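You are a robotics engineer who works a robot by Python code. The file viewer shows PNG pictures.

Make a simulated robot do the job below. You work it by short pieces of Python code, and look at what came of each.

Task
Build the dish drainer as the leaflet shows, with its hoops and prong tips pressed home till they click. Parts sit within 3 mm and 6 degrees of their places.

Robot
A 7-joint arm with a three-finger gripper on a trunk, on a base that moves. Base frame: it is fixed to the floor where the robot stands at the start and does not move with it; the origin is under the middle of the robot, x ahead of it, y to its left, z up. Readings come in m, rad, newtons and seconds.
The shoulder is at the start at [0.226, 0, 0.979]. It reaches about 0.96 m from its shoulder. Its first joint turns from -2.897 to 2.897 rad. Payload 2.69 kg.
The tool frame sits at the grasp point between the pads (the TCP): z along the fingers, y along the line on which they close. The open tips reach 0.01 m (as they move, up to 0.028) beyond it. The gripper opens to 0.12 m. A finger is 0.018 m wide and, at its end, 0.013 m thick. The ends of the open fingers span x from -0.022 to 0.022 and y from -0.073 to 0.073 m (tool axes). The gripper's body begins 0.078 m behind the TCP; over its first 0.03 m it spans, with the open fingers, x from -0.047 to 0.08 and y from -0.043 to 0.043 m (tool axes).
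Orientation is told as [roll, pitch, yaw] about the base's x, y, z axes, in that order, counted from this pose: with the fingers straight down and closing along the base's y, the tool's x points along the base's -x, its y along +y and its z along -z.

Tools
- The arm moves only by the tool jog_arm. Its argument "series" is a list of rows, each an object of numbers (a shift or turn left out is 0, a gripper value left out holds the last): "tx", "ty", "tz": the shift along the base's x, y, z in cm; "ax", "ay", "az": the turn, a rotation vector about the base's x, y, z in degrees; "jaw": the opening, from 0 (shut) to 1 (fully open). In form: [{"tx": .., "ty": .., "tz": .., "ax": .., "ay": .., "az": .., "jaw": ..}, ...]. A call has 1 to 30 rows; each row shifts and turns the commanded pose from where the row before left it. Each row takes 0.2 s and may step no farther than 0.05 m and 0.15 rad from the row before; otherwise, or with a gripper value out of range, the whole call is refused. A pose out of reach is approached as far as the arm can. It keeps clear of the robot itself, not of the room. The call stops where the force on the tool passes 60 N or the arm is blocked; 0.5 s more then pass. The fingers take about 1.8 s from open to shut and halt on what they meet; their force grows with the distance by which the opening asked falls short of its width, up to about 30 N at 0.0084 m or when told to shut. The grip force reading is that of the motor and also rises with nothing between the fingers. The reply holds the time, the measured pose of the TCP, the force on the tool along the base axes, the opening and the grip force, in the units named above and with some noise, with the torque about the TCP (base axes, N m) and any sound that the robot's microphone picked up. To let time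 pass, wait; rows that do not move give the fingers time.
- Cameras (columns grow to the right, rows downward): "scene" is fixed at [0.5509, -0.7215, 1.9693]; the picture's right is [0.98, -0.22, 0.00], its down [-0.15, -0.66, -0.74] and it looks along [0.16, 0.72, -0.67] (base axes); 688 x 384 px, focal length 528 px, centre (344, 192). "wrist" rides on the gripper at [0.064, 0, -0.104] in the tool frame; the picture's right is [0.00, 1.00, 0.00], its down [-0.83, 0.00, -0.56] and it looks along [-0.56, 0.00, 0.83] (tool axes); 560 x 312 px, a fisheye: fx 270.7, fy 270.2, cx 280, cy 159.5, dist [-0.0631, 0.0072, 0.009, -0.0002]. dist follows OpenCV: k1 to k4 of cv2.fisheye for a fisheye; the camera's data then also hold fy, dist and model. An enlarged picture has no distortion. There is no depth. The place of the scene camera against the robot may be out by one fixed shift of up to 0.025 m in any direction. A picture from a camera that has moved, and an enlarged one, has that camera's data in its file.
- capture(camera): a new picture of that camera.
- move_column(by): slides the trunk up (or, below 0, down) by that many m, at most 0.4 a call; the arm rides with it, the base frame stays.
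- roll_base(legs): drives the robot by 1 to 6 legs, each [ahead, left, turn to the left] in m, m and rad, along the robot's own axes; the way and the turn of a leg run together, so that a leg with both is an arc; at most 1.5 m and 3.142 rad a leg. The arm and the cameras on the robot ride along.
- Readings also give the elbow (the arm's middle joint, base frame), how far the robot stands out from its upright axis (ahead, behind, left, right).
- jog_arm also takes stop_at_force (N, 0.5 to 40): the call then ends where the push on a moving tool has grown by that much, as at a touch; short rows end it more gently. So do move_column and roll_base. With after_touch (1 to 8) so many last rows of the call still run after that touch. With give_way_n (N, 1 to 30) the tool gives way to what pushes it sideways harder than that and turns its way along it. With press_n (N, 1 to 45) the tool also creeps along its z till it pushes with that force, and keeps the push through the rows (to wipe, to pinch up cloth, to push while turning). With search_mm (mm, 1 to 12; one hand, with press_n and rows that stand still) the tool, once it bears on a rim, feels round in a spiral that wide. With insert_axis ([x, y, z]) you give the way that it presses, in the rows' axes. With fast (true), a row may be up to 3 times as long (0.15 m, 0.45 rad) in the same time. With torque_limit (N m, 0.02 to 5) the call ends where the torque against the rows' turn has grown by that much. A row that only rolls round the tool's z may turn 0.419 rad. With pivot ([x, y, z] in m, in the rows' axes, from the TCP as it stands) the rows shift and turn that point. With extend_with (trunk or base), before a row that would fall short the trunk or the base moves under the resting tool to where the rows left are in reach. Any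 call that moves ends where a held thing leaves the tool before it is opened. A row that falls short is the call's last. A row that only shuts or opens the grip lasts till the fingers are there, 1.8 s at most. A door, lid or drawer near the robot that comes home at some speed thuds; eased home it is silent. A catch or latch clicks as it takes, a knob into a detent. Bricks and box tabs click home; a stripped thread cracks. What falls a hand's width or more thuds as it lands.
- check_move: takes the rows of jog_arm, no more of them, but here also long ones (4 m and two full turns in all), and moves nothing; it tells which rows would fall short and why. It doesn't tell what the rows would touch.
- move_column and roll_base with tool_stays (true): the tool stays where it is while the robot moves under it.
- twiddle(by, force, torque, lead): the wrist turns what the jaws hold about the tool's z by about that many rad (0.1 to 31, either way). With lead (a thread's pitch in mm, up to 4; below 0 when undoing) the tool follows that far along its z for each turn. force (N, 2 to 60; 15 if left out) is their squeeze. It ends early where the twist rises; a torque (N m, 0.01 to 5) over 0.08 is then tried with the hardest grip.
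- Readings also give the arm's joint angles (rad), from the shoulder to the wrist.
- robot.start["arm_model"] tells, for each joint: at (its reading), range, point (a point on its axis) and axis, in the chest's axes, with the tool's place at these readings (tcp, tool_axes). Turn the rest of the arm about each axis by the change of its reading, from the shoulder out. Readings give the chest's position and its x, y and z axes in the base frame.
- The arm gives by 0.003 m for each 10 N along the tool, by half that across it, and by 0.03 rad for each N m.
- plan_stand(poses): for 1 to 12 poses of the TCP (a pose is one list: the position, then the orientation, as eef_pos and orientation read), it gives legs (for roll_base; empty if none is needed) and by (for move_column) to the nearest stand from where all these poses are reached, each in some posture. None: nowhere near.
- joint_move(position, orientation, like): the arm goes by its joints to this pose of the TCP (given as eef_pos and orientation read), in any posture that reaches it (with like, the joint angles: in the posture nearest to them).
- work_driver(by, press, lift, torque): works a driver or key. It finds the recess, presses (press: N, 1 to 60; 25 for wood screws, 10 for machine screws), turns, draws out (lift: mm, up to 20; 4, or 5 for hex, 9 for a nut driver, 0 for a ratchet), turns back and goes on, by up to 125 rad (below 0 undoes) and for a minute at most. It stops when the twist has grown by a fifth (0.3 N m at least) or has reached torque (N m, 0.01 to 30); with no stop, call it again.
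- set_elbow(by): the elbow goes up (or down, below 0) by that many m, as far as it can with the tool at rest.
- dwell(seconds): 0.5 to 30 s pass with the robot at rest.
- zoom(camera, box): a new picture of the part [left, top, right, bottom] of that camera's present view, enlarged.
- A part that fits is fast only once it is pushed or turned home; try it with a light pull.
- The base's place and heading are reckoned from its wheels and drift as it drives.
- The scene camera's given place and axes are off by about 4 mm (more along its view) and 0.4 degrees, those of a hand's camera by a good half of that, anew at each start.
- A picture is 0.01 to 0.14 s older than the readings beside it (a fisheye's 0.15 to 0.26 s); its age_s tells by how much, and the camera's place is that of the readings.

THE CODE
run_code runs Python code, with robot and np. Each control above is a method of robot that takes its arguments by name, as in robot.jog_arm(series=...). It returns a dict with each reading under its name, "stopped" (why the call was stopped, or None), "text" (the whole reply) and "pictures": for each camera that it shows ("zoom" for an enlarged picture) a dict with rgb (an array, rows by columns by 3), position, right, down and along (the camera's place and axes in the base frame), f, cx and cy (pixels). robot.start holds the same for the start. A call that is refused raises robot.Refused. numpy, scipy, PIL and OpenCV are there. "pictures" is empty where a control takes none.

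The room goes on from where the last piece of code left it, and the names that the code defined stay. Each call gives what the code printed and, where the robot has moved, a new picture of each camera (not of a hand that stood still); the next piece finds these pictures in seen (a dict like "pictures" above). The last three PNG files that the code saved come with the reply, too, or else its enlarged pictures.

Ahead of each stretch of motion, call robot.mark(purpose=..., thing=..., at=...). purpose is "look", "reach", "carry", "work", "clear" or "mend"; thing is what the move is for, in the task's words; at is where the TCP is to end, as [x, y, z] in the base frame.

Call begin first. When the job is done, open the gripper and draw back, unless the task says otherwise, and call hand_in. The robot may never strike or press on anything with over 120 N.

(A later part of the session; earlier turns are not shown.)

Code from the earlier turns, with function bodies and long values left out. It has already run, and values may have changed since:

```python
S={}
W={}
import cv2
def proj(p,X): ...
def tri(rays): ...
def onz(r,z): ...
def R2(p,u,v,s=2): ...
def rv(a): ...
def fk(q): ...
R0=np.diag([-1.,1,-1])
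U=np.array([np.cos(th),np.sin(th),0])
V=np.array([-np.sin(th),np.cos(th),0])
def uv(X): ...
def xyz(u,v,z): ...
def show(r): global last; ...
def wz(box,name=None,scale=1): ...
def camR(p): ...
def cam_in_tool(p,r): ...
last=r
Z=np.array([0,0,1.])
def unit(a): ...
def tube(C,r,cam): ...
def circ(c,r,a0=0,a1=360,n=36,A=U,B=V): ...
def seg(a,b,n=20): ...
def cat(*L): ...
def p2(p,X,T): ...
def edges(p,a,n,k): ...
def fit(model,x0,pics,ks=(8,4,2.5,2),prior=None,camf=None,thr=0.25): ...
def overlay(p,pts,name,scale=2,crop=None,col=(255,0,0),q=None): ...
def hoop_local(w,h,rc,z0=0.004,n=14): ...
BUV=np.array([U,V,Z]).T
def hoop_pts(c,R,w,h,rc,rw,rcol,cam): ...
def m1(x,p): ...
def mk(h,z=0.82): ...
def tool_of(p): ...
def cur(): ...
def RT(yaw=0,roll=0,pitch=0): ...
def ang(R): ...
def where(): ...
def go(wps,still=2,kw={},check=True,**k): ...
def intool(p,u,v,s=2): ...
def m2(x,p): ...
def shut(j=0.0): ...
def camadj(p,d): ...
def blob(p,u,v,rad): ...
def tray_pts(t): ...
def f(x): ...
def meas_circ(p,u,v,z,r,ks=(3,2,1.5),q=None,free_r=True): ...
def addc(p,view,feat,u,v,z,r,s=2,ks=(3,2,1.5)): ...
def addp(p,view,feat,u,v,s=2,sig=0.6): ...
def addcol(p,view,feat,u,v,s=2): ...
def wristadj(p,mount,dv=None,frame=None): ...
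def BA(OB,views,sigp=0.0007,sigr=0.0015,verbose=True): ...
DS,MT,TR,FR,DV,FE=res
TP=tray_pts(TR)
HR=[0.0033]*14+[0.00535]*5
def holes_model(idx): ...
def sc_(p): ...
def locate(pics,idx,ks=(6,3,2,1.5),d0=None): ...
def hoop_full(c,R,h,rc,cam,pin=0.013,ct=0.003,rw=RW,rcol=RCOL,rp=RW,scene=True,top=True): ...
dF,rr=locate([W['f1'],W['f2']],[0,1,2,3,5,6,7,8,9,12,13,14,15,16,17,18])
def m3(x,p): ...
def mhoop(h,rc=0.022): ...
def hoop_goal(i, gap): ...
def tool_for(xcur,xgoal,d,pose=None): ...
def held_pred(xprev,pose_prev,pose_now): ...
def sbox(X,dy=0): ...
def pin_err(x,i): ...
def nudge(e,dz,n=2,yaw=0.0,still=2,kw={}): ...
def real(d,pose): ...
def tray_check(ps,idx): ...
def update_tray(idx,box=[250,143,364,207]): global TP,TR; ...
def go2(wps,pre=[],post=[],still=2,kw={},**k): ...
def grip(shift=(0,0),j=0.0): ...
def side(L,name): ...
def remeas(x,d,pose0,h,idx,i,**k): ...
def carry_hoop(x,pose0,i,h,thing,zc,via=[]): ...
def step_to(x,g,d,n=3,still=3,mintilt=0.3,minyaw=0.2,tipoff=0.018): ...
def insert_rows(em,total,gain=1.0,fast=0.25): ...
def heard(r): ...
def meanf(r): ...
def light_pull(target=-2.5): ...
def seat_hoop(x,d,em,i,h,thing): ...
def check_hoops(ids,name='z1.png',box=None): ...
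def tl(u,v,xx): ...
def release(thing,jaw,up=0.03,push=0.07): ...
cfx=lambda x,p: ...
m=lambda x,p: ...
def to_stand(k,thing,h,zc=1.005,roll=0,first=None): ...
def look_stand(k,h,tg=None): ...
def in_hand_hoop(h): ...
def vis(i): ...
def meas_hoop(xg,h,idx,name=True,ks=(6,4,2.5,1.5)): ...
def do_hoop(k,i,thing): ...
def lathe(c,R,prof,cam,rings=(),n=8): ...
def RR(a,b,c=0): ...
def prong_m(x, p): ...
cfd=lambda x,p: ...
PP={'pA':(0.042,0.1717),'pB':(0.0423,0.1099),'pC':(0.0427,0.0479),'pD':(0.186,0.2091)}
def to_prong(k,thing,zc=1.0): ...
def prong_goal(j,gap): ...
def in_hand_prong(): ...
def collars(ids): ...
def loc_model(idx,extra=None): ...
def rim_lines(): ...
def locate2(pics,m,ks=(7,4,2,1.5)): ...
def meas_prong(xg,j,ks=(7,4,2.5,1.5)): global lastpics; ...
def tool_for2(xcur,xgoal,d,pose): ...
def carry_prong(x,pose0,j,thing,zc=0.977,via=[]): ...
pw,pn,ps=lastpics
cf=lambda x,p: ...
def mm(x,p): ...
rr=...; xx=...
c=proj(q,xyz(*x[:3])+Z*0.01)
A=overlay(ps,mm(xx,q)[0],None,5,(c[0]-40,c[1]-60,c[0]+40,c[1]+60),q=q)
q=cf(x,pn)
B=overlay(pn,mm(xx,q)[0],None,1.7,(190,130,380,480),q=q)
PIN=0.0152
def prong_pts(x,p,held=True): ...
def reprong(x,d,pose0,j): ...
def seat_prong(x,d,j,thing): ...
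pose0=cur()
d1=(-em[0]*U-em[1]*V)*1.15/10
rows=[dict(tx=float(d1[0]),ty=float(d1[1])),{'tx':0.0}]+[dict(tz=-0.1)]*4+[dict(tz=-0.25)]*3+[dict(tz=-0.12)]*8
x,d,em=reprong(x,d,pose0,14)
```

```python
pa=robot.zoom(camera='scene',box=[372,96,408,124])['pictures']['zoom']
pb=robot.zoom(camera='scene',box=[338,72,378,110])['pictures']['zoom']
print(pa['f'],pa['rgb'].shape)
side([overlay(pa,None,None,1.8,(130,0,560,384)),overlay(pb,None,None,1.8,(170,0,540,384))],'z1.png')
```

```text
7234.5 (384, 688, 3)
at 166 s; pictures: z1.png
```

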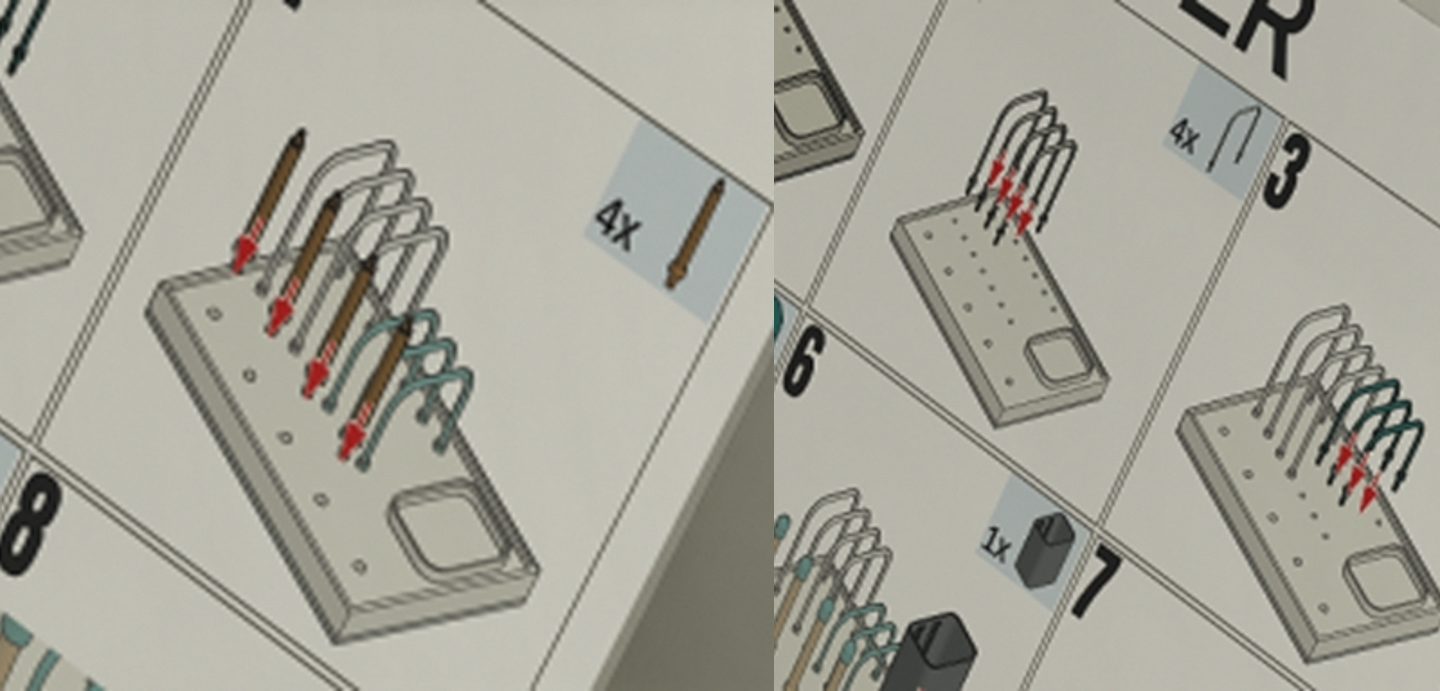

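```python
r=show(robot.jog_arm(series=[dict(tz=-0.12)]*7,stop_at_force=13))
def to_prong(k,thing,zc=0.985):
    c=PP[k];t,R=cur();a=uv(t);Rg=RT(0.33);tg=xyz(c[0],c[1]-0.0007,0.924)
    robot.mark(purpose='reach',thing=thing,at=tg.tolist())
    go2([(xyz(a[0],a[1],zc),None),(xyz(c[0],c[1]-0.0007,0.98),Rg),(tg,Rg)],blend=[0.02,0.02],acc=0.014,jaw=0.25,jaw_span=(0.3,1))
    pw=wz([220,20,350,200]);q=wristadj(pw,MT);t,R=tool_of(pw)
    m=lambda x,p: prong_pts([x[0],x[1],0.827,0,0],p,False)
    x,rr=fit(m,c,[pw],ks=(10,6,3,2),camf=lambda x,p:q)
    overlay(pw,m(x,q)[0],'z1.png',1.0,q=q)
    e=(x[:2]-uv(t+R@[0,0.0007,0.015])[:2])*1000;print('prong - grip mm',e.round(1),rr);return e
def in_hand_prong():
    t,R=cur();a=uv(t);c=uv(t+R@[0,0.0006,a[2]-0.827]);an=np.radians(ang(R))
    return np.array([c[0],c[1],0.827,an[0],an[1],0]),(t,R)
def seat_prong(x,d,j,thing):
    g=prong_goal(j,0.0035);g[5]=x[5]
    pose0=step_to(x,g,d,tipoff=PIN,mintilt=0.9)
    x,d,em=reprong(x,d,pose0,j)
    if np.hypot(*em[:2])>2 or em[2]<0.5: return x,d,em
    robot.mark(purpose='work',thing=thing,at=(cur()[0]-Z*(em[2]+15)/1000).tolist())
    pose0=cur()
    r=show(robot.jog_arm(series=insert_rows(em,em[2]+15+5),stop_at_force=6))
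    return reprong(x,d,pose0,j)
def do_prong(k,j,thing,**kw):
    e=to_prong(k,thing);assert np.hypot(*e)<3.5
    grip(e);assert 0.009<last['opening']<0.014
    x,pose0=in_hand_prong()
    x,d,em=carry_prong(x,pose0,j,thing,**kw)
    if np.hypot(*em[:2])<4 and em[2]>6: x,d,em=seat_prong(x,d,j,thing)
    return x,d,em
release('first prong',0.2,push=0)
x,d,em=do_prong('pB',15,'second prong')
```

```text
time_s:167.7 | eef_pos:[0.5661, 0.7109, 0.9289] | orientation:[-0.003, 0.004, 0.386] | wrist_force:[0.6, -0.2, 0.9] | torque:[0.0, -0.01, 0.0] | opening:0.0112 | grasp_force:30.1 | stopped: stopped in row 7: the force on the tool changed by as much as was asked; the commanded pose now lies on the row's line, as far along as the tool got
   > joints allow a turn about the tool's z of: [2.967, -1.571]
   > stopped in row 7: the force on the tool changed by as much as was asked; the commanded pose now lies on the row's line, as far along as the tool got
time_s:168.2 | eef_pos:[0.5657, 0.7102, 0.9273] | orientation:[-0.004, 0.007, 0.387] | wrist_force:[-1.0, 0.8, -0.5] | torque:[0.01, 0.01, 0.01] | opening:0.0243 | grasp_force:0.2 | stopped: None
   > mean force: [0.0, 0.04, 0.03]
   > joints allow a turn about the tool's z of: [2.967, -1.571]
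time_s:172.9 | eef_pos:[0.7841, 0.0409, 0.9245] | orientation:[-0.005, 0.005, 0.386] | wrist_force:[1.0, -1.0, 0.3] | torque:[-0.01, 0.0, -0.01] | opening:0.0303 | grasp_force:0.1 | stopped: None
   > mean force: [0.36, 0.3, -0.16]
   > joints allow a turn about the tool's z of: [5.061, -1.047]
TCP uvz [0.0418 0.1083 0.9248] rpy [-0.31  0.14  0.34] | eef [0.042  0.1095 0.9245] [-0.29  0.29  0.12] q [-0.159, 1.887, 1.358, 2.121, -1.95, -1.573, -2.005] chest z 1.0248
prong - grip mm [0.1 2.1] [(56, 0.32)]
time_s:173.8 | eef_pos:[0.7837, 0.0427, 0.9255] | orientation:[-0.005, 0.005, 0.386] | wrist_force:[-0.6, 0.5, 0.9] | torque:[0.03, -0.02, 0.0] | opening:0.0114 | grasp_force:29.9 | stopped: None
   > mean force: [0.12, -0.04, 0.04]
   > joints allow a turn about the tool's z of: [5.061, -1.047]
TCP uvz [0.0421 0.1096 0.9242] rpy [-0.23  0.19  0.32] | eef [0.0423 0.1114 0.9255] [-0.29  0.29  0.12] q [-0.166, 1.885, 1.356, 2.126, -1.951, -1.574, -2.004] chest z 1.0248
time_s:178.3 | eef_pos:[0.5903, 0.6544, 0.9568] | orientation:[0.001, 0.0, 0.386] | wrist_force:[0.2, -0.4, -0.3] | torque:[0.02, -0.01, 0.02] | opening:0.0114 | grasp_force:29.4 | stopped: None
   > mean force: [0.25, 0.32, -0.1]
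   > joints allow a turn about the tool's z of: [3.142, -0.698]
TCP uvz [0.0916 0.7493 0.9569] rpy [-0.05 -0.06  0.37] | eef [0.0921 0.751  0.9568] [0.06 0.   0.12] q [-1.927, 1.831, 1.279, 2.0, -1.932, -1.716, -0.145] chest z 1.025
hand err mm [-0.11  0.02 -0.3 ] [ 0.1  0.  -0.7] [(68, 0.17), (38, 0.17)] [(58, 0.16), (55, 0.28)] pin - hole mm [ 1.11  0.75 10.59] tilt [ 0.09 -0.45]
time_s:179.6 | eef_pos:[0.5902, 0.6535, 0.948] | orientation:[0.001, 0.0, 0.386] | wrist_force:[-0.5, -0.9, 0.4] | torque:[0.0, -0.03, 0.0] | opening:0.0114 | grasp_force:29.7 | stopped: None
   > mean force: [-0.05, -0.12, -0.04]
   > joints allow a turn about the tool's z of: [3.142, -0.873]
hand err mm [ 0.25 -1.08  0.37] [-0.2  0.  -1.2] [(60, 0.11), (32, 0.24)] [(58, 0.15), (55, 0.26)] pin - hole mm [ 0.02 -0.92  2.93] tilt [ 0.1  -0.41]
time_s:183.4 | eef_pos:[0.589, 0.6524, 0.9297] | orientation:[0.001, -0.002, 0.386] | wrist_force:[-0.4, -0.5, 0.6] | torque:[-0.01, 0.03, 0.03] | opening:0.0114 | grasp_force:30.4 | stopped: stopped in row 17: the force on the tool changed by as much as was asked; the commanded pose now lies on the row's line, as far along as the tool got
   > joints allow a turn about the tool's z of: [3.142, -1.047]
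   > stopped in row 17: the force on the tool changed by as much as was asked; the commanded pose now lies on the row's line, as far along as the tool got
hand err mm [-0.31 -1.17  0.51] [-0.9  0.   1.1] [(61, 0.1), (25, 0.21)] [(43, 0.15), (55, 0.26)] pin - hole mm [ -0.24  -0.42 -15.09] tilt [-0.13 -0.24]
at 183 s; pictures: scene, wrist, z1.png
```

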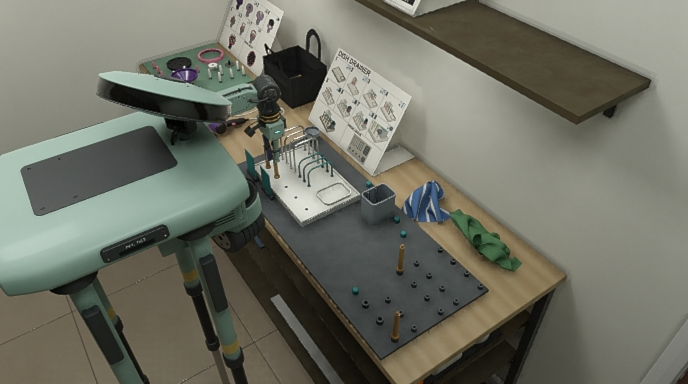

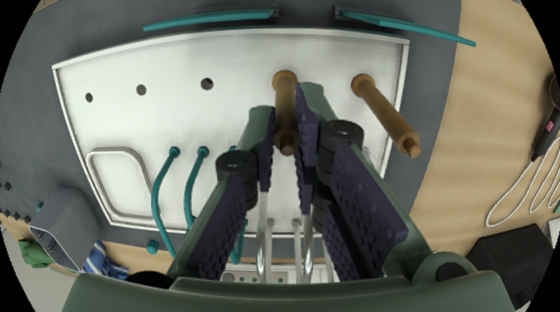

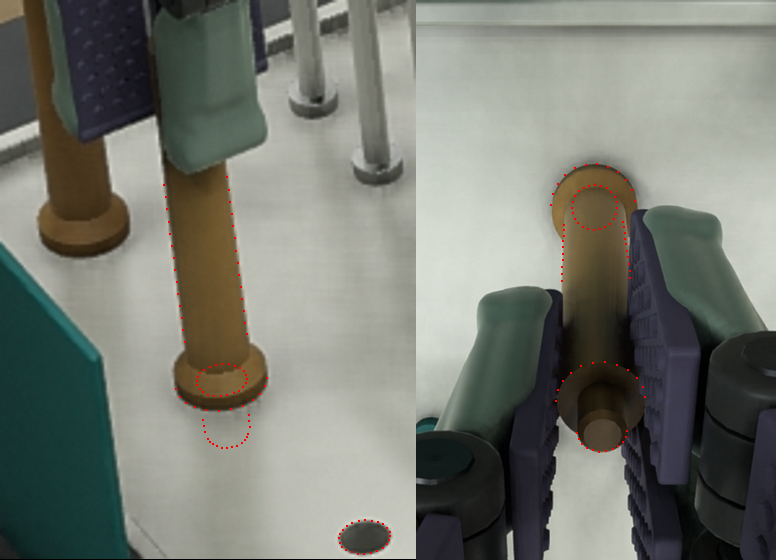

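```python
release('second prong',0.2,push=0)
x,d,em=do_prong('pC',16,'third prong')
if em[2]<-14:
    release('third prong',0.2,push=0)
    x,d,em=do_prong('pD',17,'fourth prong')
```

```text
time_s:184.2 | eef_pos:[0.589, 0.6524, 0.9297] | orientation:[0.001, -0.002, 0.386] | wrist_force:[0.5, -0.1, 0.1] | torque:[-0.02, 0.03, 0.01] | opening:0.0246 | grasp_force:0.1 | stopped: None
   > mean force: [0.13, 0.16, 0.26]
   > joints allow a turn about the tool's z of: [3.142, -1.047]
time_s:188.9 | eef_pos:[0.8075, -0.0175, 0.9231] | orientation:[0.002, 0.002, 0.386] | wrist_force:[-0.6, 0.1, 0.6] | torque:[0.02, -0.02, -0.02] | opening:0.0305 | grasp_force:0.2 | stopped: None
   > mean force: [0.09, -0.23, -0.26]
   > joints allow a turn about the tool's z of: [5.061, -1.047]
TCP uvz [0.0422 0.0448 0.923 ] rpy [0.02 0.12 0.28] | eef [0.0418 0.0466 0.9231] [0.11 0.11 0.12] q [0.026, 1.895, 1.435, 1.941, -1.925, -1.576, -1.998] chest z 1.024
prong - grip mm [0.9 2.7] [(56, 0.3)]
time_s:189.8 | eef_pos:[0.8057, -0.0143, 0.9231] | orientation:[0.002, 0.002, 0.386] | wrist_force:[0.0, 0.7, 0.1] | torque:[0.0, 0.02, -0.02] | opening:0.0125 | grasp_force:28.5 | stopped: None
   > mean force: [0.0, 0.08, 0.08]
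   > joints allow a turn about the tool's z of: [5.061, -1.047]
TCP uvz [0.0417 0.0486 0.9241] rpy [0.01 0.14 0.32] | eef [0.0413 0.0503 0.9231] [0.11 0.11 0.12] q [0.016, 1.895, 1.429, 1.951, -1.927, -1.576, -1.998] chest z 1.024
time_s:194.3 | eef_pos:[0.6115, 0.5945, 0.9549] | orientation:[0.001, -0.002, 0.384] | wrist_force:[0.2, 0.0, 0.1] | torque:[-0.02, -0.01, 0.03] | opening:0.0125 | grasp_force:30.0 | stopped: None
   > mean force: [0.0, -0.2, -0.36]
   > joints allow a turn about the tool's z of: [3.316, -0.873]
TCP uvz [0.0901 0.6859 0.9545] rpy [ 0.07 -0.15  0.3 ] | eef [0.0893 0.6875 0.9549] [ 0.06 -0.11  0.  ] q [-1.894, 1.796, 1.21, 2.154, -1.96, -1.735, -0.342] chest z 1.0243
hand err mm [-0.27 -0.26  1.02] [-0.2  0.1  0.1] [(64, 0.12), (36, 0.24)] [(58, 0.18), (55, 0.25)] pin - hole mm [-0.26 -1.67 10.7 ] tilt [-0.19 -0.23]
time_s:195.6 | eef_pos:[0.6118, 0.597, 0.9497] | orientation:[0.0, -0.002, 0.384] | wrist_force:[0.1, -0.1, -0.9] | torque:[-0.04, 0.02, 0.01] | opening:0.0125 | grasp_force:29.8 | stopped: None
   > mean force: [-0.01, 0.05, -0.1]
   > joints allow a turn about the tool's z of: [3.316, -0.873]
hand err mm [ 0.18 -0.3   0.12] [-0.4 -0.  -0.6] [(62, 0.14), (36, 0.17)] [(58, 0.2), (55, 0.4)] pin - hole mm [0.94 0.03 4.58] tilt [-0.21 -0.25]
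time_s:199.6 | eef_pos:[0.6108, 0.5979, 0.9281] | orientation:[0.001, -0.004, 0.384] | wrist_force:[-0.3, 0.6, 0.7] | torque:[0.03, -0.03, 0.01] | opening:0.0125 | grasp_force:29.7 | stopped: stopped in row 18: the force on the tool changed by as much as was asked; the commanded pose now lies on the row's line, as far along as the tool got
   > joints allow a turn about the tool's z of: [3.316, -1.222]
   > stopped in row 18: the force on the tool changed by as much as was asked; the commanded pose now lies on the row's line, as far along as the tool got
hand err mm [ 0.06 -1.77  1.13] [-1.2 -0.1  1. ] [(62, 0.12), (18, 0.12)] [(40, 0.14), (55, 0.33)] pin - hole mm [  0.1    0.09 -15.1 ] tilt [-0.32 -0.1 ]
time_s:200.4 | eef_pos:[0.6109, 0.5979, 0.9281] | orientation:[0.001, -0.004, 0.384] | wrist_force:[0.5, -0.5, 0.0] | torque:[-0.03, 0.0, 0.04] | opening:0.0241 | grasp_force:0.0 | stopped: None
   > mean force: [-0.02, 0.0, 0.11]
   > joints allow a turn about the tool's z of: [3.316, -1.222]
time_s:204.1 | eef_pos:[0.8788, 0.1872, 0.9256] | orientation:[-0.003, 0.0, 0.386] | wrist_force:[0.0, -0.5, -0.9] | torque:[0.0, 0.0, 0.01] | opening:0.0301 | grasp_force:0.0 | stopped: None
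   > mean force: [0.06, -0.04, -0.02]
   > joints allow a turn about the tool's z of: [4.538, -1.571]
TCP uvz [0.1861 0.2084 0.9244] rpy [-0.17 -0.03  0.36] | eef [0.1846 0.2097 0.9256] [-0.17  0.    0.12] q [-0.506, 1.859, 1.391, 2.007, -1.908, -1.602, -1.539] chest z 1.0275
prong - grip mm [0.2 0.7] [(56, 0.18)]
time_s:205.5 | eef_pos:[0.8789, 0.1872, 0.9254] | orientation:[-0.003, 0.0, 0.386] | wrist_force:[0.7, 0.6, -0.2] | torque:[0.01, -0.02, -0.04] | opening:0.0125 | grasp_force:29.7 | stopped: None
   > mean force: [-0.05, 0.0, 0.14]
   > joints allow a turn about the tool's z of: [4.538, -1.571]
TCP uvz [0.1862 0.2084 0.9242] rpy [-0.15 -0.04  0.35] | eef [0.1847 0.2097 0.9254] [-0.17  0.    0.12] q [-0.506, 1.859, 1.391, 2.007, -1.908, -1.602, -1.539] chest z 1.0275
time_s:209.0 | eef_pos:[0.6372, 0.5342, 0.9571] | orientation:[0.003, 0.0, 0.383] | wrist_force:[0.0, -0.2, 0.1] | torque:[-0.02, -0.01, 0.05] | opening:0.0125 | grasp_force:29.6 | stopped: None
   > mean force: [0.41, -0.14, -0.24]
   > joints allow a turn about the tool's z of: [3.665, -0.698]
TCP uvz [0.091  0.6211 0.9575] rpy [0.13 0.02 0.23] | eef [0.0906 0.622  0.9571] [ 0.17  0.   -0.06] q [-1.813, 1.799, 1.155, 2.271, -2.014, -1.728, -0.546] chest z 1.0262
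hand err mm [-0.06  0.21  0.02] [-0.1  0.   0.6] [(39, 0.25), (36, 0.18)] [(56, 0.21), (54, 0.32)] pin - hole mm [-0.02 -2.34 11.29] tilt [0.88 0.05]
time_s:210.3 | eef_pos:[0.6351, 0.5387, 0.9489] | orientation:[0.003, -0.001, 0.383] | wrist_force:[0.6, -0.5, 0.2] | torque:[0.0, 0.02, 0.0] | opening:0.0125 | grasp_force:29.9 | stopped: None
   > mean force: [-0.04, 0.11, -0.32]
   > joints allow a turn about the tool's z of: [3.665, -0.698]
hand err mm [-0.35 -1.05  0.25] [-0.2  0.1 -0.5] [(35, 0.2), (27, 0.21)] [(58, 0.21), (54, 0.33)] pin - hole mm [-0.56  0.89  3.71] tilt [0.9  0.09]
time_s:214.0 | eef_pos:[0.6357, 0.5371, 0.931] | orientation:[0.003, -0.001, 0.383] | wrist_force:[-0.1, 0.4, 0.0] | torque:[0.0, -0.04, -0.02] | opening:0.0125 | grasp_force:29.9 | stopped: stopped in row 16: the force on the tool changed by as much as was asked; the commanded pose now lies on the row's line, as far along as the tool got
   > joints allow a turn about the tool's z of: [3.665, -1.047]
   > stopped in row 16: the force on the tool changed by as much as was asked; the commanded pose now lies on the row's line, as far along as the tool got
hand err mm [ 0.66 -0.88  0.34] [-0.7 -0.2  1.7] [(40, 0.2), (18, 0.2)] [(41, 0.18), (55, 0.39)] pin - hole mm [ -0.54  -0.2  -15.  ] tilt [0.46 0.51]
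at 214 s; pictures: scene, wrist, z1.png
```

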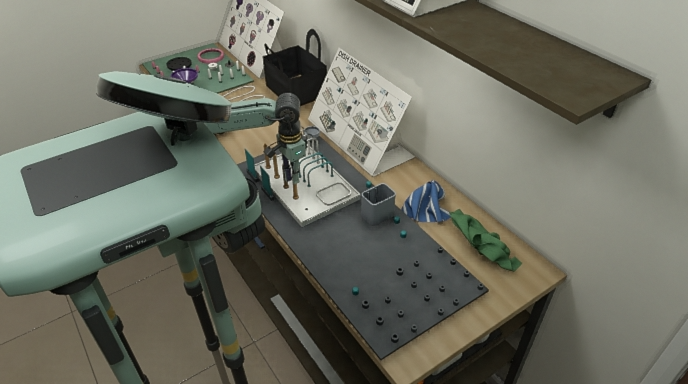

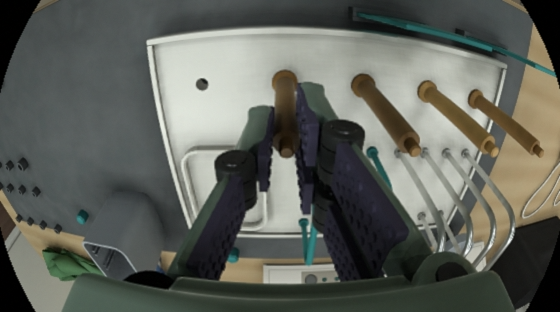

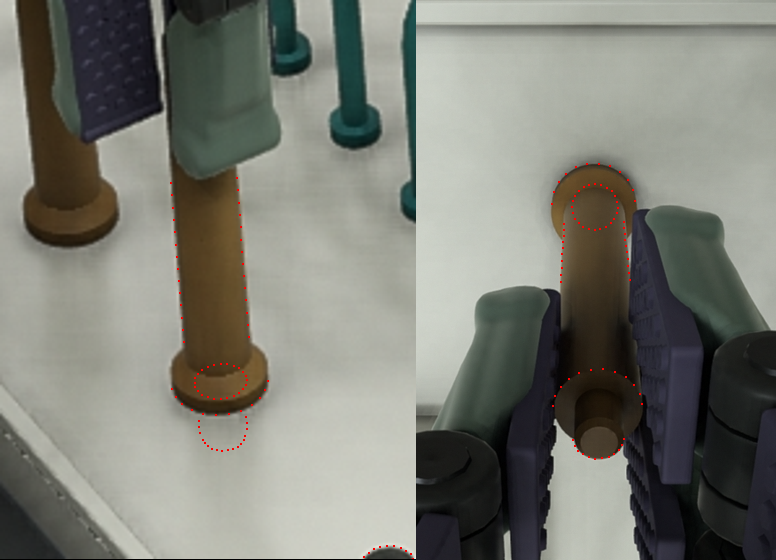

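```python
def tip_pts(x,p,geo,bottom=True):
    rt,ht,hc,rtop=geo
    cam=np.array(p['position'])
    return lathe(xyz(*x[:3]),RR(x[3],x[4]),[(0.002,hc-0.001,rt,6)],cam,[(ht,rtop,'all'),(hc,rt,'near')]+([(0,rt,'near')] if bottom else []))
m=lambda x,p: tip_pts([x[0],x[1],x[2],0,0],p,x[3:7])
xx,rr=fit(m,[0.0439,0.2216,0.8115,0.0088,0.018,0.015,0.0068],[S['h2'],W['d2'],W['c2']],ks=(4,2.5,1.5),camf=cfd,prior=np.r_[[0.005]*3,[0.002]*4],thr=0.15);print(xx,rr)
TG=xx[3:7];ZM=xx[2];TIP={'c1':xx[:2]}
q=sc_(S['h2']);ims=[overlay(S['h2'],m(xx,q)[0],None,6,(35,120,95,190),q=q)]
q=cfd(0,W['d2']);ims.append(overlay(W['d2'],m(xx,q)[0],None,6,(430,160,500,230),q=q))
q=sc_(S['cup'])
for k,(a,b) in dict(c2=(948,676),c3=(871,504),c4=(532,78)).items():
    c=uv(onz(R2(q,a,b),ZM+TG[1]))
    m=lambda x,p: tip_pts([x[0],x[1],ZM,0,0],p,TG)
    x_,rr=fit(m,c[:2],[S['cup']],ks=(3,2,1.5),camf=lambda x,p:q,thr=0.15);TIP[k]=x_;print(k,x_,rr)
def rrect(c,R,a,b,r,n=8):
    L=[];T=[]
    for sx,sy,a0 in ((1,1,0),(-1,1,90),(-1,-1,180),(1,-1,270)):
        for t in np.radians(np.linspace(a0+10,a0+80,4)): L.append([sx*(a-r)+r*np.cos(t),sy*(b-r)+r*np.sin(t),0]);T.append([-np.sin(t),np.cos(t),0])
    for s_ in (-1,1):
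        for t in np.linspace(-1,1,n+4): L.append([t*(a-r),s_*b,0]);T.append([1,0,0])
        for t in np.linspace(-1,1,n): L.append([s_*a,t*(b-r),0]);T.append([0,1,0])
    return c+np.array(L)@R.T,np.array(T,float)@R.T
cff=lambda x,p: sc_(p) if p['f']>3000 else wristadj(p,MT,dF)
m=lambda x,p: cat(rrect(xyz(*x[:3]),RR(0,0,x[3]),x[4],x[5],x[6]),rrect(xyz(*x[:3]),RR(0,0,x[3]),x[4]-x[7],x[5]-x[7],x[6]-x[7]))
c=uv(tri([R2(sc_(S['cup']),715,92),R2(cff(0,W['f1']),118,788)])[0]);print('cup corner',c)
c0=uv(onz(R2(sc_(S['cup']),650,218),c[2]));print(c0)
CUP,rr=fit(m,[c0[0],c0[1],c[2],0.006,0.048,0.032,0.012,0.0025],[S['cup'],W['f1']],ks=(6,4,2.5,1.5),camf=cff,prior=np.r_[[0.01]*3,0.1,[0.005]*3,0.0003]);print('cup',CUP,rr)
q=sc_(S['cup']);ims.append(overlay(S['cup'],m(CUP,q)[0],None,2.2,(210,20,440,200),q=q));side(ims,'z1.png')
```

```text
[0.0441 0.2223 0.811  0.0089 0.0173 0.0139 0.007 ] [(56, 0.14), (56, 0.16), (56, 0.25)]
c2 [0.2833 0.3142] [(56, 0.14)]
c3 [0.3048 0.3731] [(56, 0.14)]
c4 [0.3314 0.558 ] [(56, 0.13)]
cup corner [0.3151 0.4585 0.9012]
[0.2729 0.4293 0.9012]
cup [0.2716 0.4298 0.9018 0.0147 0.0445 0.0309 0.0111 0.0019] [(112, 1.42), (63, 0.96)]
at 214 s; pictures: z1.png
```

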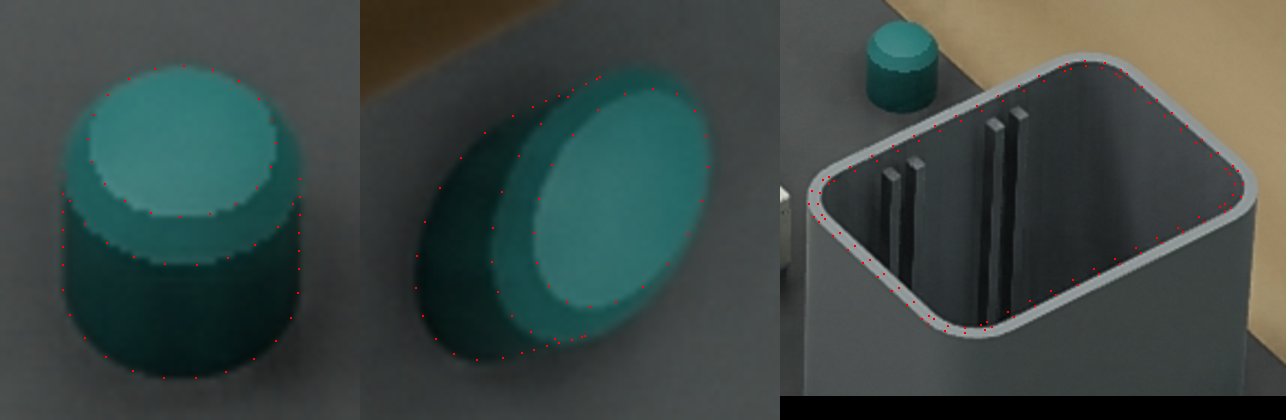

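```python
TG=np.array([0.009,0.0173,0.0139,0.007])
def to_tip(k,thing,yaw=0.33,zc=0.99,jaw=0.28,via=[],zs=0.8425):
    c=TIP[k];t,R=cur();a=uv(t);Rg=RT(yaw);tg=xyz(c[0],c[1],zs)-Rg[:,1]*0.0005
    robot.mark(purpose='reach',thing=thing,at=tg.tolist())
    go2([(xyz(a[0],a[1],zc),None)]+via+[(tg+Z*0.125,Rg),(tg,Rg)],blend=[0.02]+[0.04]*len(via)+[0.035],acc=0.014,jaw=jaw,jaw_span=(0.3,1))
    return look_tip(k)
def look_tip(k):
    c=TIP[k];pw=wz([225,50,345,170]);q=wristadj(pw,MT);t,R=tool_of(pw)
    m=lambda x,p: tip_pts([x[0],x[1],ZM,0,0],p,TG)
    x,rr=fit(m,c,[pw],ks=(16,10,6,3,2),camf=lambda x,p:q,thr=0.15)
    ps=robot.zoom(camera='scene',box=sbox(xyz(c[0],c[1],0.84)))['pictures']['zoom']
    side([overlay(pw,m(x,q)[0],None,1.0,q=q),overlay(ps,None,None,2,(224,52,464,332))],'z1.png')
    e=(x[:2]-uv(t+R@[0,0.0005,0.022])[:2])*1000;print('tip - grip mm',e.round(1),rr);return e
release('fourth prong',0.2,push=0)
e=to_tip('c4','first prong tip')
```

```text
time_s:214.8 | eef_pos:[0.6357, 0.5371, 0.931] | orientation:[0.003, -0.001, 0.383] | wrist_force:[0.6, -0.7, -0.1] | torque:[-0.01, 0.03, -0.02] | opening:0.0238 | grasp_force:0.0 | stopped: None
   > mean force: [-0.04, 0.09, 0.13]
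   > joints allow a turn about the tool's z of: [3.665, -1.047]
time_s:218.1 | eef_pos:[0.8825, 0.5648, 0.8436] | orientation:[-0.005, 0.005, 0.383] | wrist_force:[0.6, 0.7, -0.3] | torque:[-0.06, 0.06, 0.04] | opening:0.0337 | grasp_force:0.1 | stopped: None
   > mean force: [0.09, -0.15, -0.01]
   > joints allow a turn about the tool's z of: [3.491, -2.443]
TCP uvz [0.331  0.5571 0.8434] rpy [-0.12  0.14  0.25] | eef [0.3295 0.5584 0.8436] [-0.29  0.29 -0.06] q [-1.107, 1.751, 1.593, 1.707, -1.749, -1.525, -0.6] chest z 1.0265
tip - grip mm [0.2 1.1] [(56, 0.47)]
at 218 s; pictures: scene, wrist, z1.png
```

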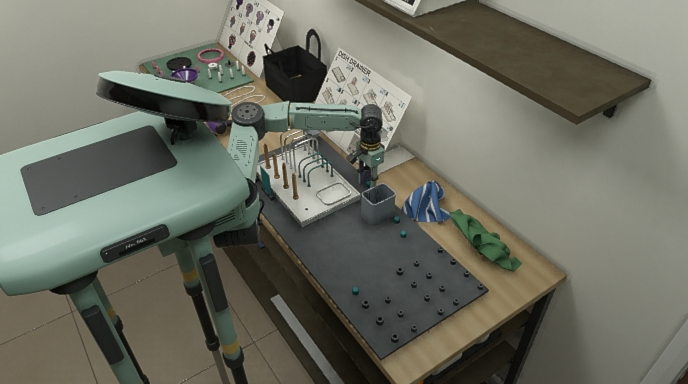

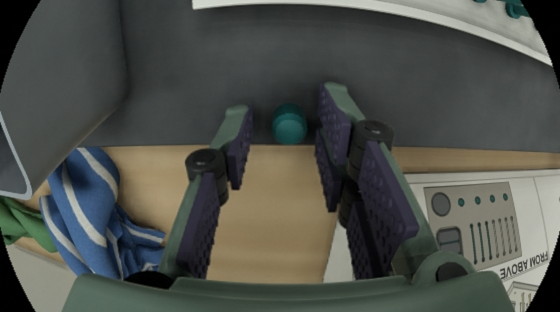

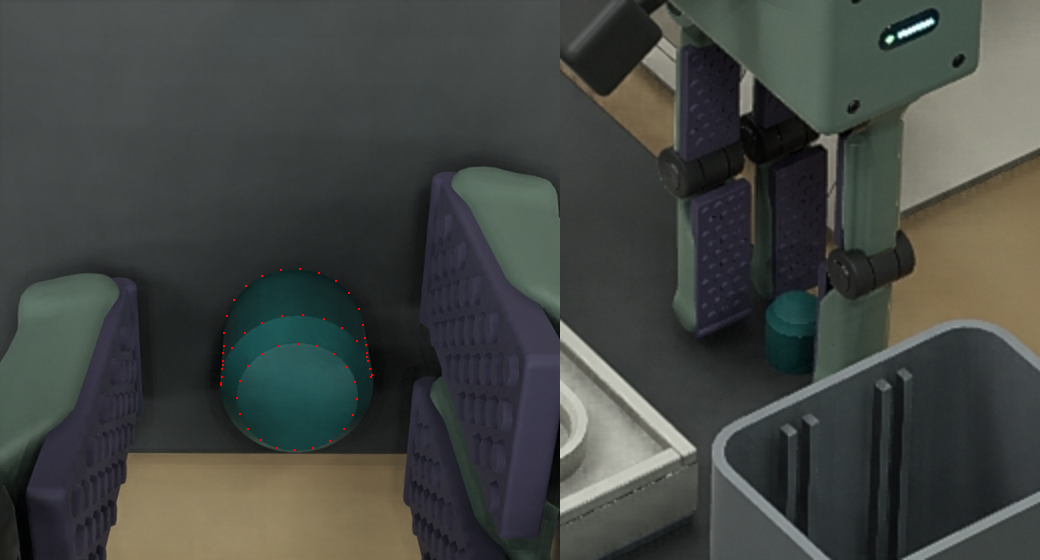

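```python
def finger_boxes(g,m=0.0006):
    B=[];h=g/2
    for (x0,x1),s_ in (((-0.009,0.009),-1),((0.004,0.022),1),((-0.022,-0.004),1)):
        for z0,z1,y0,y1,ex in ((-0.02,0.028,h,h+0.0135,0),(-0.034,-0.016,h+0.003,h+0.021,0.002),(-0.08,-0.034,h+0.002,max(0.03,h+0.021),0)):
            ys=sorted((s_*y0,s_*y1));B.append(([x0-ex-m,ys[0]-m,z0-m],[x1+ex+m,ys[1]+m,z1+m]))
    B.append(([-0.047,-0.043,-0.2],[0.04,0.043,-0.078]))
    return B
def hidden(X,cam,pose,g,cyls=(),scene=False):
    t,R=pose;o=R.T@(cam-t);D=(X-t)@R-o;hid=np.zeros(len(X),bool)
    B=finger_boxes(g)+([([0.045,-0.016,-0.13],[0.085,0.016,-0.078])] if scene else [])
    with np.errstate(divide='ignore',invalid='ignore'):
        for lo,hi in B:
            a=(np.array(lo)-o)/D;b=(np.array(hi)-o)/D
            t0=np.minimum(a,b).max(1);t1=np.maximum(a,b).min(1);hid|=(t0<t1)&(t0<1)&(t1>0)
    for c,r_,h in cyls: # upright cylinders
        for z in np.linspace(0,h,max(int(h/0.003),2)):
            s_=(c[2]+z-cam[2])/(X[:,2]-cam[2]);Q=cam+(X-cam)*s_[:,None]
            hid|=(s_<0.999)&(s_>0)&(np.linalg.norm(Q[:,:2]-c[:2],axis=1)<r_)
    return hid
DONE=set()
def prong_full(j,y,cam,capped=False):
    c=TP[j]+y[0]*U+y[1]*V;R=RR(y[2],y[3])
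    if capped: return lathe(c,R,[(0.012,0.078,0.0066,14)],cam,[(0.0,0.0098,'near')])
    return lathe(c,R,[(0.012,0.088,0.0066,18)],cam,[(0.0,0.0098,'near'),(0.0922,0.0065,'near'),(0.1,0.0035,'far')])
def tip_held(x,cam):
    rt,ht,hc,rtop=TG;c=xyz(*x[:3]);R=RR(x[3],x[4])
    v_=R.T@(cam-c);a0=np.degrees(np.arctan2(v_[1],v_[0]))
    return cat(lathe(c,R,[(0.001,hc-0.001,rt,10)],cam),circ(c+R[:,2]*ht,rtop,0,360,40,R[:,0],R[:,1]),circ(c+R[:,2]*hc,rt,a0-85,a0+85,24,R[:,0],R[:,1]),circ(c,rt,a0-88,a0+88,30,R[:,0],R[:,1]))
def tip_in_hand(guess):
    """tip pose in the tool frame from the hand camera; guess: x,y,z of its bottom"""
    pn=wz([245,70,330,160]);q=wristadj(pn,MT);pose=tool_of(pn);t,R=pose;cam=np.array(q['position']);an=np.radians(ang(R))
    X=lambda y: np.r_[uv(t+R@y[:3]),an[0]+y[3],an[1]+y[4]]
    y0=np.r_[guess,0,0];ok=~hidden(tip_held(X(y0),cam)[0],cam,pose,last['opening']+0.002)
    m=lambda y,p: tuple(a[ok] for a in tip_held(X(y),cam))
    y,rr=fit(m,y0,[pn],ks=(14,8,5,3,2),camf=lambda y,p:q,prior=np.array([0.001,0.001,0.001,0.01,0.01]),thr=0.12)
    print('tip in tool mm',(y[:3]*1000).round(2),'tilt',np.degrees(y[3:]).round(1),rr)
    return y,overlay(pn,m(y,q)[0],None,0.9,q=q)
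def meas_tip(j,y,ks=(8,5,3,2,1.5),st=None):
    pw=wz([150,20,420,190]);pn=wz([240,50,335,165]);ps=robot.zoom(camera='scene',box=sbox(TP[j]+Z*0.075))['pictures']['zoom']
    pose=tool_of(pw);g=last['opening']+0.001
    nb=[k for k in (j-1,j+1) if 14<=k<=17]
    def tipx(x):
        t,R=real(x[:6],pose);c=t+R@x[6:9];M=R@R0@BUV.T@BUV
        an=cv2.Rodrigues(BUV.T@R@R0@rv([0,0,-np.radians(ang(R)[2])]))[0].ravel()
        return np.r_[uv(c),an[0]+y[3],an[1]+y[4]]
    def raw(x,p):
        cam=np.array(p['position']);L=[tip_held(tipx(x),cam),prong_full(j,x[9:13],cam)]
        if p['f']<3000 and p['cx']==pw['cx'] or p['f']>3000:
            for n_,k in enumerate(nb): L.append(prong_full(k,x[13+4*n_:17+4*n_],cam,k in DONE))
            if j>=16 and p['f']<3000: L.append(circ(TP[18],HR[18],n=24))
        return L
    cf=lambda x,p: sc_(p) if p['f']>3000 else wristadj(p,MT,x[:6])
    x0=np.r_[np.zeros(6),y[:3],np.zeros(4+4*len(nb))];xs=x0 if st is None else np.r_[np.zeros(6),st[6:]]
    MASK={}
    def masks(x):
        for p in (pw,pn,ps):
            q=cf(x,p);cam=np.array(q['position']);L=raw(x,q);tc=xyz(*tipx(x)[:3]);sc3=p['f']>3000;ok=[]
            for n_,l in enumerate(L):
                cy=[(tc,0.0097,0.0173)] if n_>0 else []
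                if sc3: cy+=[(TP[k],0.0075,0.1) for k in range(14,18) if k>([j,j]+nb)[n_]]
                ok.append(~hidden(l[0],cam,real(x[:6],pose),g,cy,sc3))
            MASK[(p['f'],p['cx'])]=np.concatenate(ok)
    def m(x,p):
        X,T=cat(*raw(x,p));ok=MASK[(p['f'],p['cx'])];return X[ok],T[ok]
    pri=np.r_[[0.002]*3,[0.003]*3,[0.0003]*2,0.001,[0.0002,0.0002,0.01,0.01]*(1+len(nb))]
    masks(xs);x,rr=fit(m,xs,[pw,pn,ps],ks=ks[:2],camf=cf,prior=pri,thr=0.15)
    masks(x);x,rr=fit(m,x,[pw,pn,ps],ks=ks[2:],camf=cf,prior=pri,thr=0.15)
    tx=tipx(x);stud=TP[j]+x[9]*U+x[10]*V+RR(x[11],x[12])[:,2]*0.1
    em=BUV.T@(xyz(*tx[:3])-stud)*1000
    print('hand err',(BUV.T@x[:3]*1000).round(2),(BUV.T@x[3:6]*1000).round(1),'tip in tool',(x[6:9]*1000).round(2),'prong',(x[9:11]*1000).round(2),np.degrees(x[11:13]).round(2),rr,'\n   tip - stud mm',em.round(2),'tip tilt',np.degrees(tx[3:5]).round(2))
    q=cf(x,ps);c=proj(q,stud);A=overlay(ps,m(x,q)[0],None,4,(c[0]-65,c[1]-65,c[0]+65,c[1]+75),q=q)
    q=cf(x,pn);B=overlay(pn,m(x,q)[0],None,1,(80,0,480,560),q=q);side([A,B],'z1.png')
    return x,em
def grip3(e,dz=0,j=0.0):
    dd=(e[0]*U+e[1]*V+dz*Z)/10;rows=[]
    if np.linalg.norm(dd)>0.07: rows.append(dict(tx=float(dd[0]),ty=float(dd[1]),tz=float(dd[2]),jaw=j))
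    r=show(robot.jog_arm(series=rows+[{'jaw':j},{'tx':0.0},{'tx':0.0}]));where();return r
def carry_tip(y,j,thing,zc=1.0,gap=0.014,via=[]):
    t,R=cur();a=uv(t);R1=RT(0.33);t1=TP[j]+Z*(0.1+gap)-R1@y[:3]
    robot.mark(purpose='carry',thing=thing,at=(t1-Z*(gap+0.008)).tolist())
    go2([(xyz(a[0],a[1],zc),None)]+via+[(np.r_[t1[:2],zc+0.005],R1),(t1,R1)],blend=[0.04]+[0.04]*len(via)+[0.02],acc=0.014,still=3)
grip3(e,-1.0)
assert 0.014<last['opening']<0.02
y,im=tip_in_hand([0,0.0005,cur()[0][2]-ZM]);im.save('z2.png')
carry_tip(y,14,'first prong tip')
xt,em=meas_tip(14,y)
```

```text
time_s:219.0 | eef_pos:[0.8829, 0.5674, 0.8417] | orientation:[-0.005, 0.005, 0.383] | wrist_force:[-0.5, -0.3, 0.0] | torque:[-0.03, 0.01, -0.01] | opening:0.0165 | grasp_force:30.0 | stopped: None
   > mean force: [0.1, 0.18, 0.14]
   > joints allow a turn about the tool's z of: [3.491, -2.443]
TCP uvz [0.3309 0.557  0.8406] rpy [-0.2   0.14  0.26] | eef [0.3308 0.5607 0.8417] [-0.29  0.29 -0.06] q [-1.108, 1.747, 1.595, 1.707, -1.747, -1.524, -0.599] chest z 1.0265
tip in tool mm [-0.26 -0.29 30.58] tilt [ 0.1 -0.5] [(97, 0.22)]
time_s:222.7 | eef_pos:[0.5648, 0.7119, 0.9792] | orientation:[0.003, -0.003, 0.384] | wrist_force:[-0.5, 0.2, -1.0] | torque:[0.01, -0.03, 0.0] | opening:0.0165 | grasp_force:29.8 | stopped: None
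   > mean force: [0.23, 0.21, -0.36]
   > joints allow a turn about the tool's z of: [2.967, -0.873]
TCP uvz [0.091  0.8113 0.9796] rpy [ 0.19 -0.15  0.19] | eef [0.09   0.8138 0.9792] [ 0.17 -0.17  0.  ] q [-1.911, 1.841, 1.286, 1.803, -1.904, -1.772, 0.03] chest z 1.0254
hand err [0.55 0.56 0.15] [-2.  -1.5 -0.1] tip in tool [-0.14 -0.26 30.02] prong [0.04 0.1 ] [ 0.01 -0.  ] [(212, 0.23), (138, 0.39), (171, 0.18)] 
   tip - stud mm [ 1.96  0.73 15.97] tip tilt [ 0.15 -0.76]
at 223 s; pictures: scene, wrist, z2.png, z1.png
```

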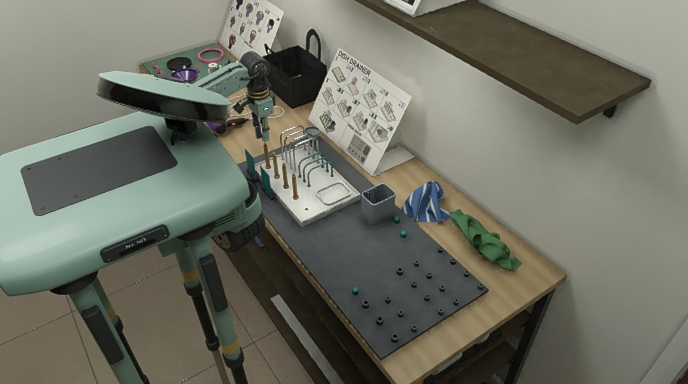

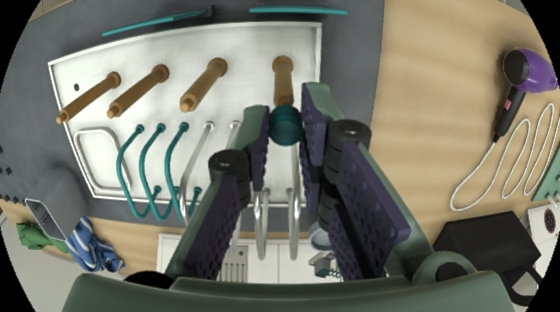

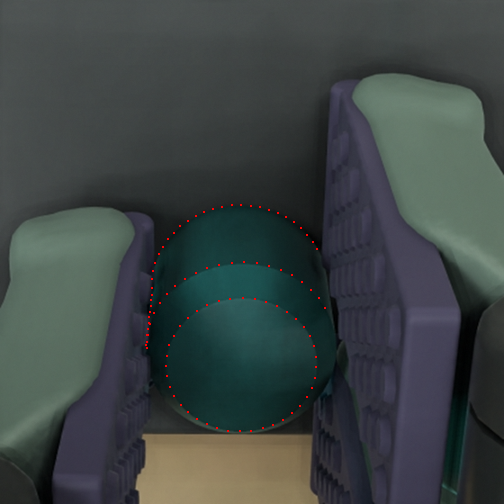

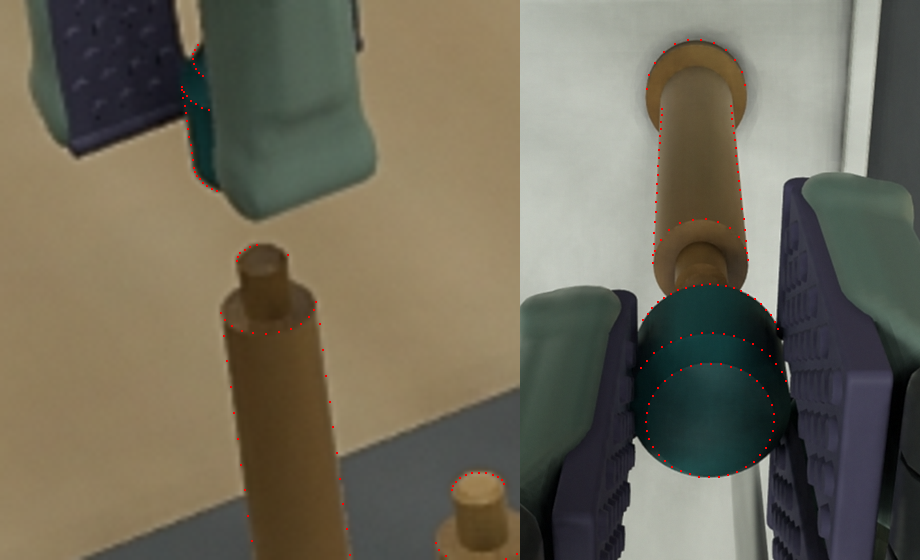

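```python
def nudge(e,dz,n=2,still=3):
    dd=(-e[0]*U-e[1]*V+dz*Z)/10/n
    return show(robot.jog_arm(series=[dict(tx=float(dd[0]),ty=float(dd[1]),tz=float(dd[2]))]*n+[{'tx':0.0}]*still))
def seat_tip(xt,em,j,y,thing):
    nudge(em,3.5-em[2],n=3)
    xt,em=meas_tip(j,y,st=xt)
    if np.hypot(*em[:2])>1.8 or em[2]<0.5: return xt,em,False
    robot.mark(purpose='work',thing=thing,at=(cur()[0]-Z*(em[2]+8)/1000).tolist())
    d1=(-em[0]*0.8*U-em[1]*0.8*V-0.5*Z)/10
    rows=[dict(tx=float(d1[0]),ty=float(d1[1]),tz=float(d1[2]))]+[dict(tz=-0.12)]*int((em[2]+8+5)/1.2)
    r=show(robot.jog_arm(series=rows,stop_at_force=5))
    xt,em=meas_tip(j,y,st=xt)
    return xt,em,any('snap' in s or 'click' in s for s in heard(r))
xt,em,sn=seat_tip(xt,em,14,y,'first prong tip');print(sn)
```

```text
time_s:224.0 | eef_pos:[0.5633, 0.7089, 0.9673] | orientation:[0.003, -0.003, 0.384] | wrist_force:[0.3, 0.4, 0.5] | torque:[-0.02, 0.03, 0.03] | opening:0.0165 | grasp_force:29.9 | stopped: None
   > mean force: [-0.19, -0.05, 0.27]
   > joints allow a turn about the tool's z of: [2.967, -0.873]
hand err [-0.32 -1.74  0.52] [-1.3 -1.7 -0.8] tip in tool [-0.06 -0.25 29.93] prong [0.03 0.1 ] [ 0.04 -0.02] [(204, 0.2), (132, 0.46), (159, 0.19)] 
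   tip - stud mm [-0.44 -0.54  3.85] tip tilt [ 0.09 -0.78]
time_s:227.3 | eef_pos:[0.5639, 0.7096, 0.9557] | orientation:[0.003, -0.003, 0.384] | wrist_force:[0.1, 0.6, 1.1] | torque:[0.0, -0.01, 0.02] | opening:0.0165 | grasp_force:29.9 | stopped: stopped in row 14: the force on the tool changed by as much as was asked; the commanded pose now lies on the row's line, as far along as the tool got
   > joints allow a turn about the tool's z of: [2.967, -1.222]
   > heard: snap
   > stopped in row 14: the force on the tool changed by as much as was asked; the commanded pose now lies on the row's line, as far along as the tool got
hand err [ 1.51 -0.2   0.38] [-0.6 -1.6 -0.6] tip in tool [-0.1  -0.26 29.96] prong [ 0.17 -0.06] [ 0.27 -0.6 ] [(192, 0.22), (120, 0.43), (150, 0.18)] 
   tip - stud mm [ 0.46  0.07 -7.93] tip tilt [ 0.14 -0.76]
True
at 227 s; pictures: scene, wrist, z1.png
```

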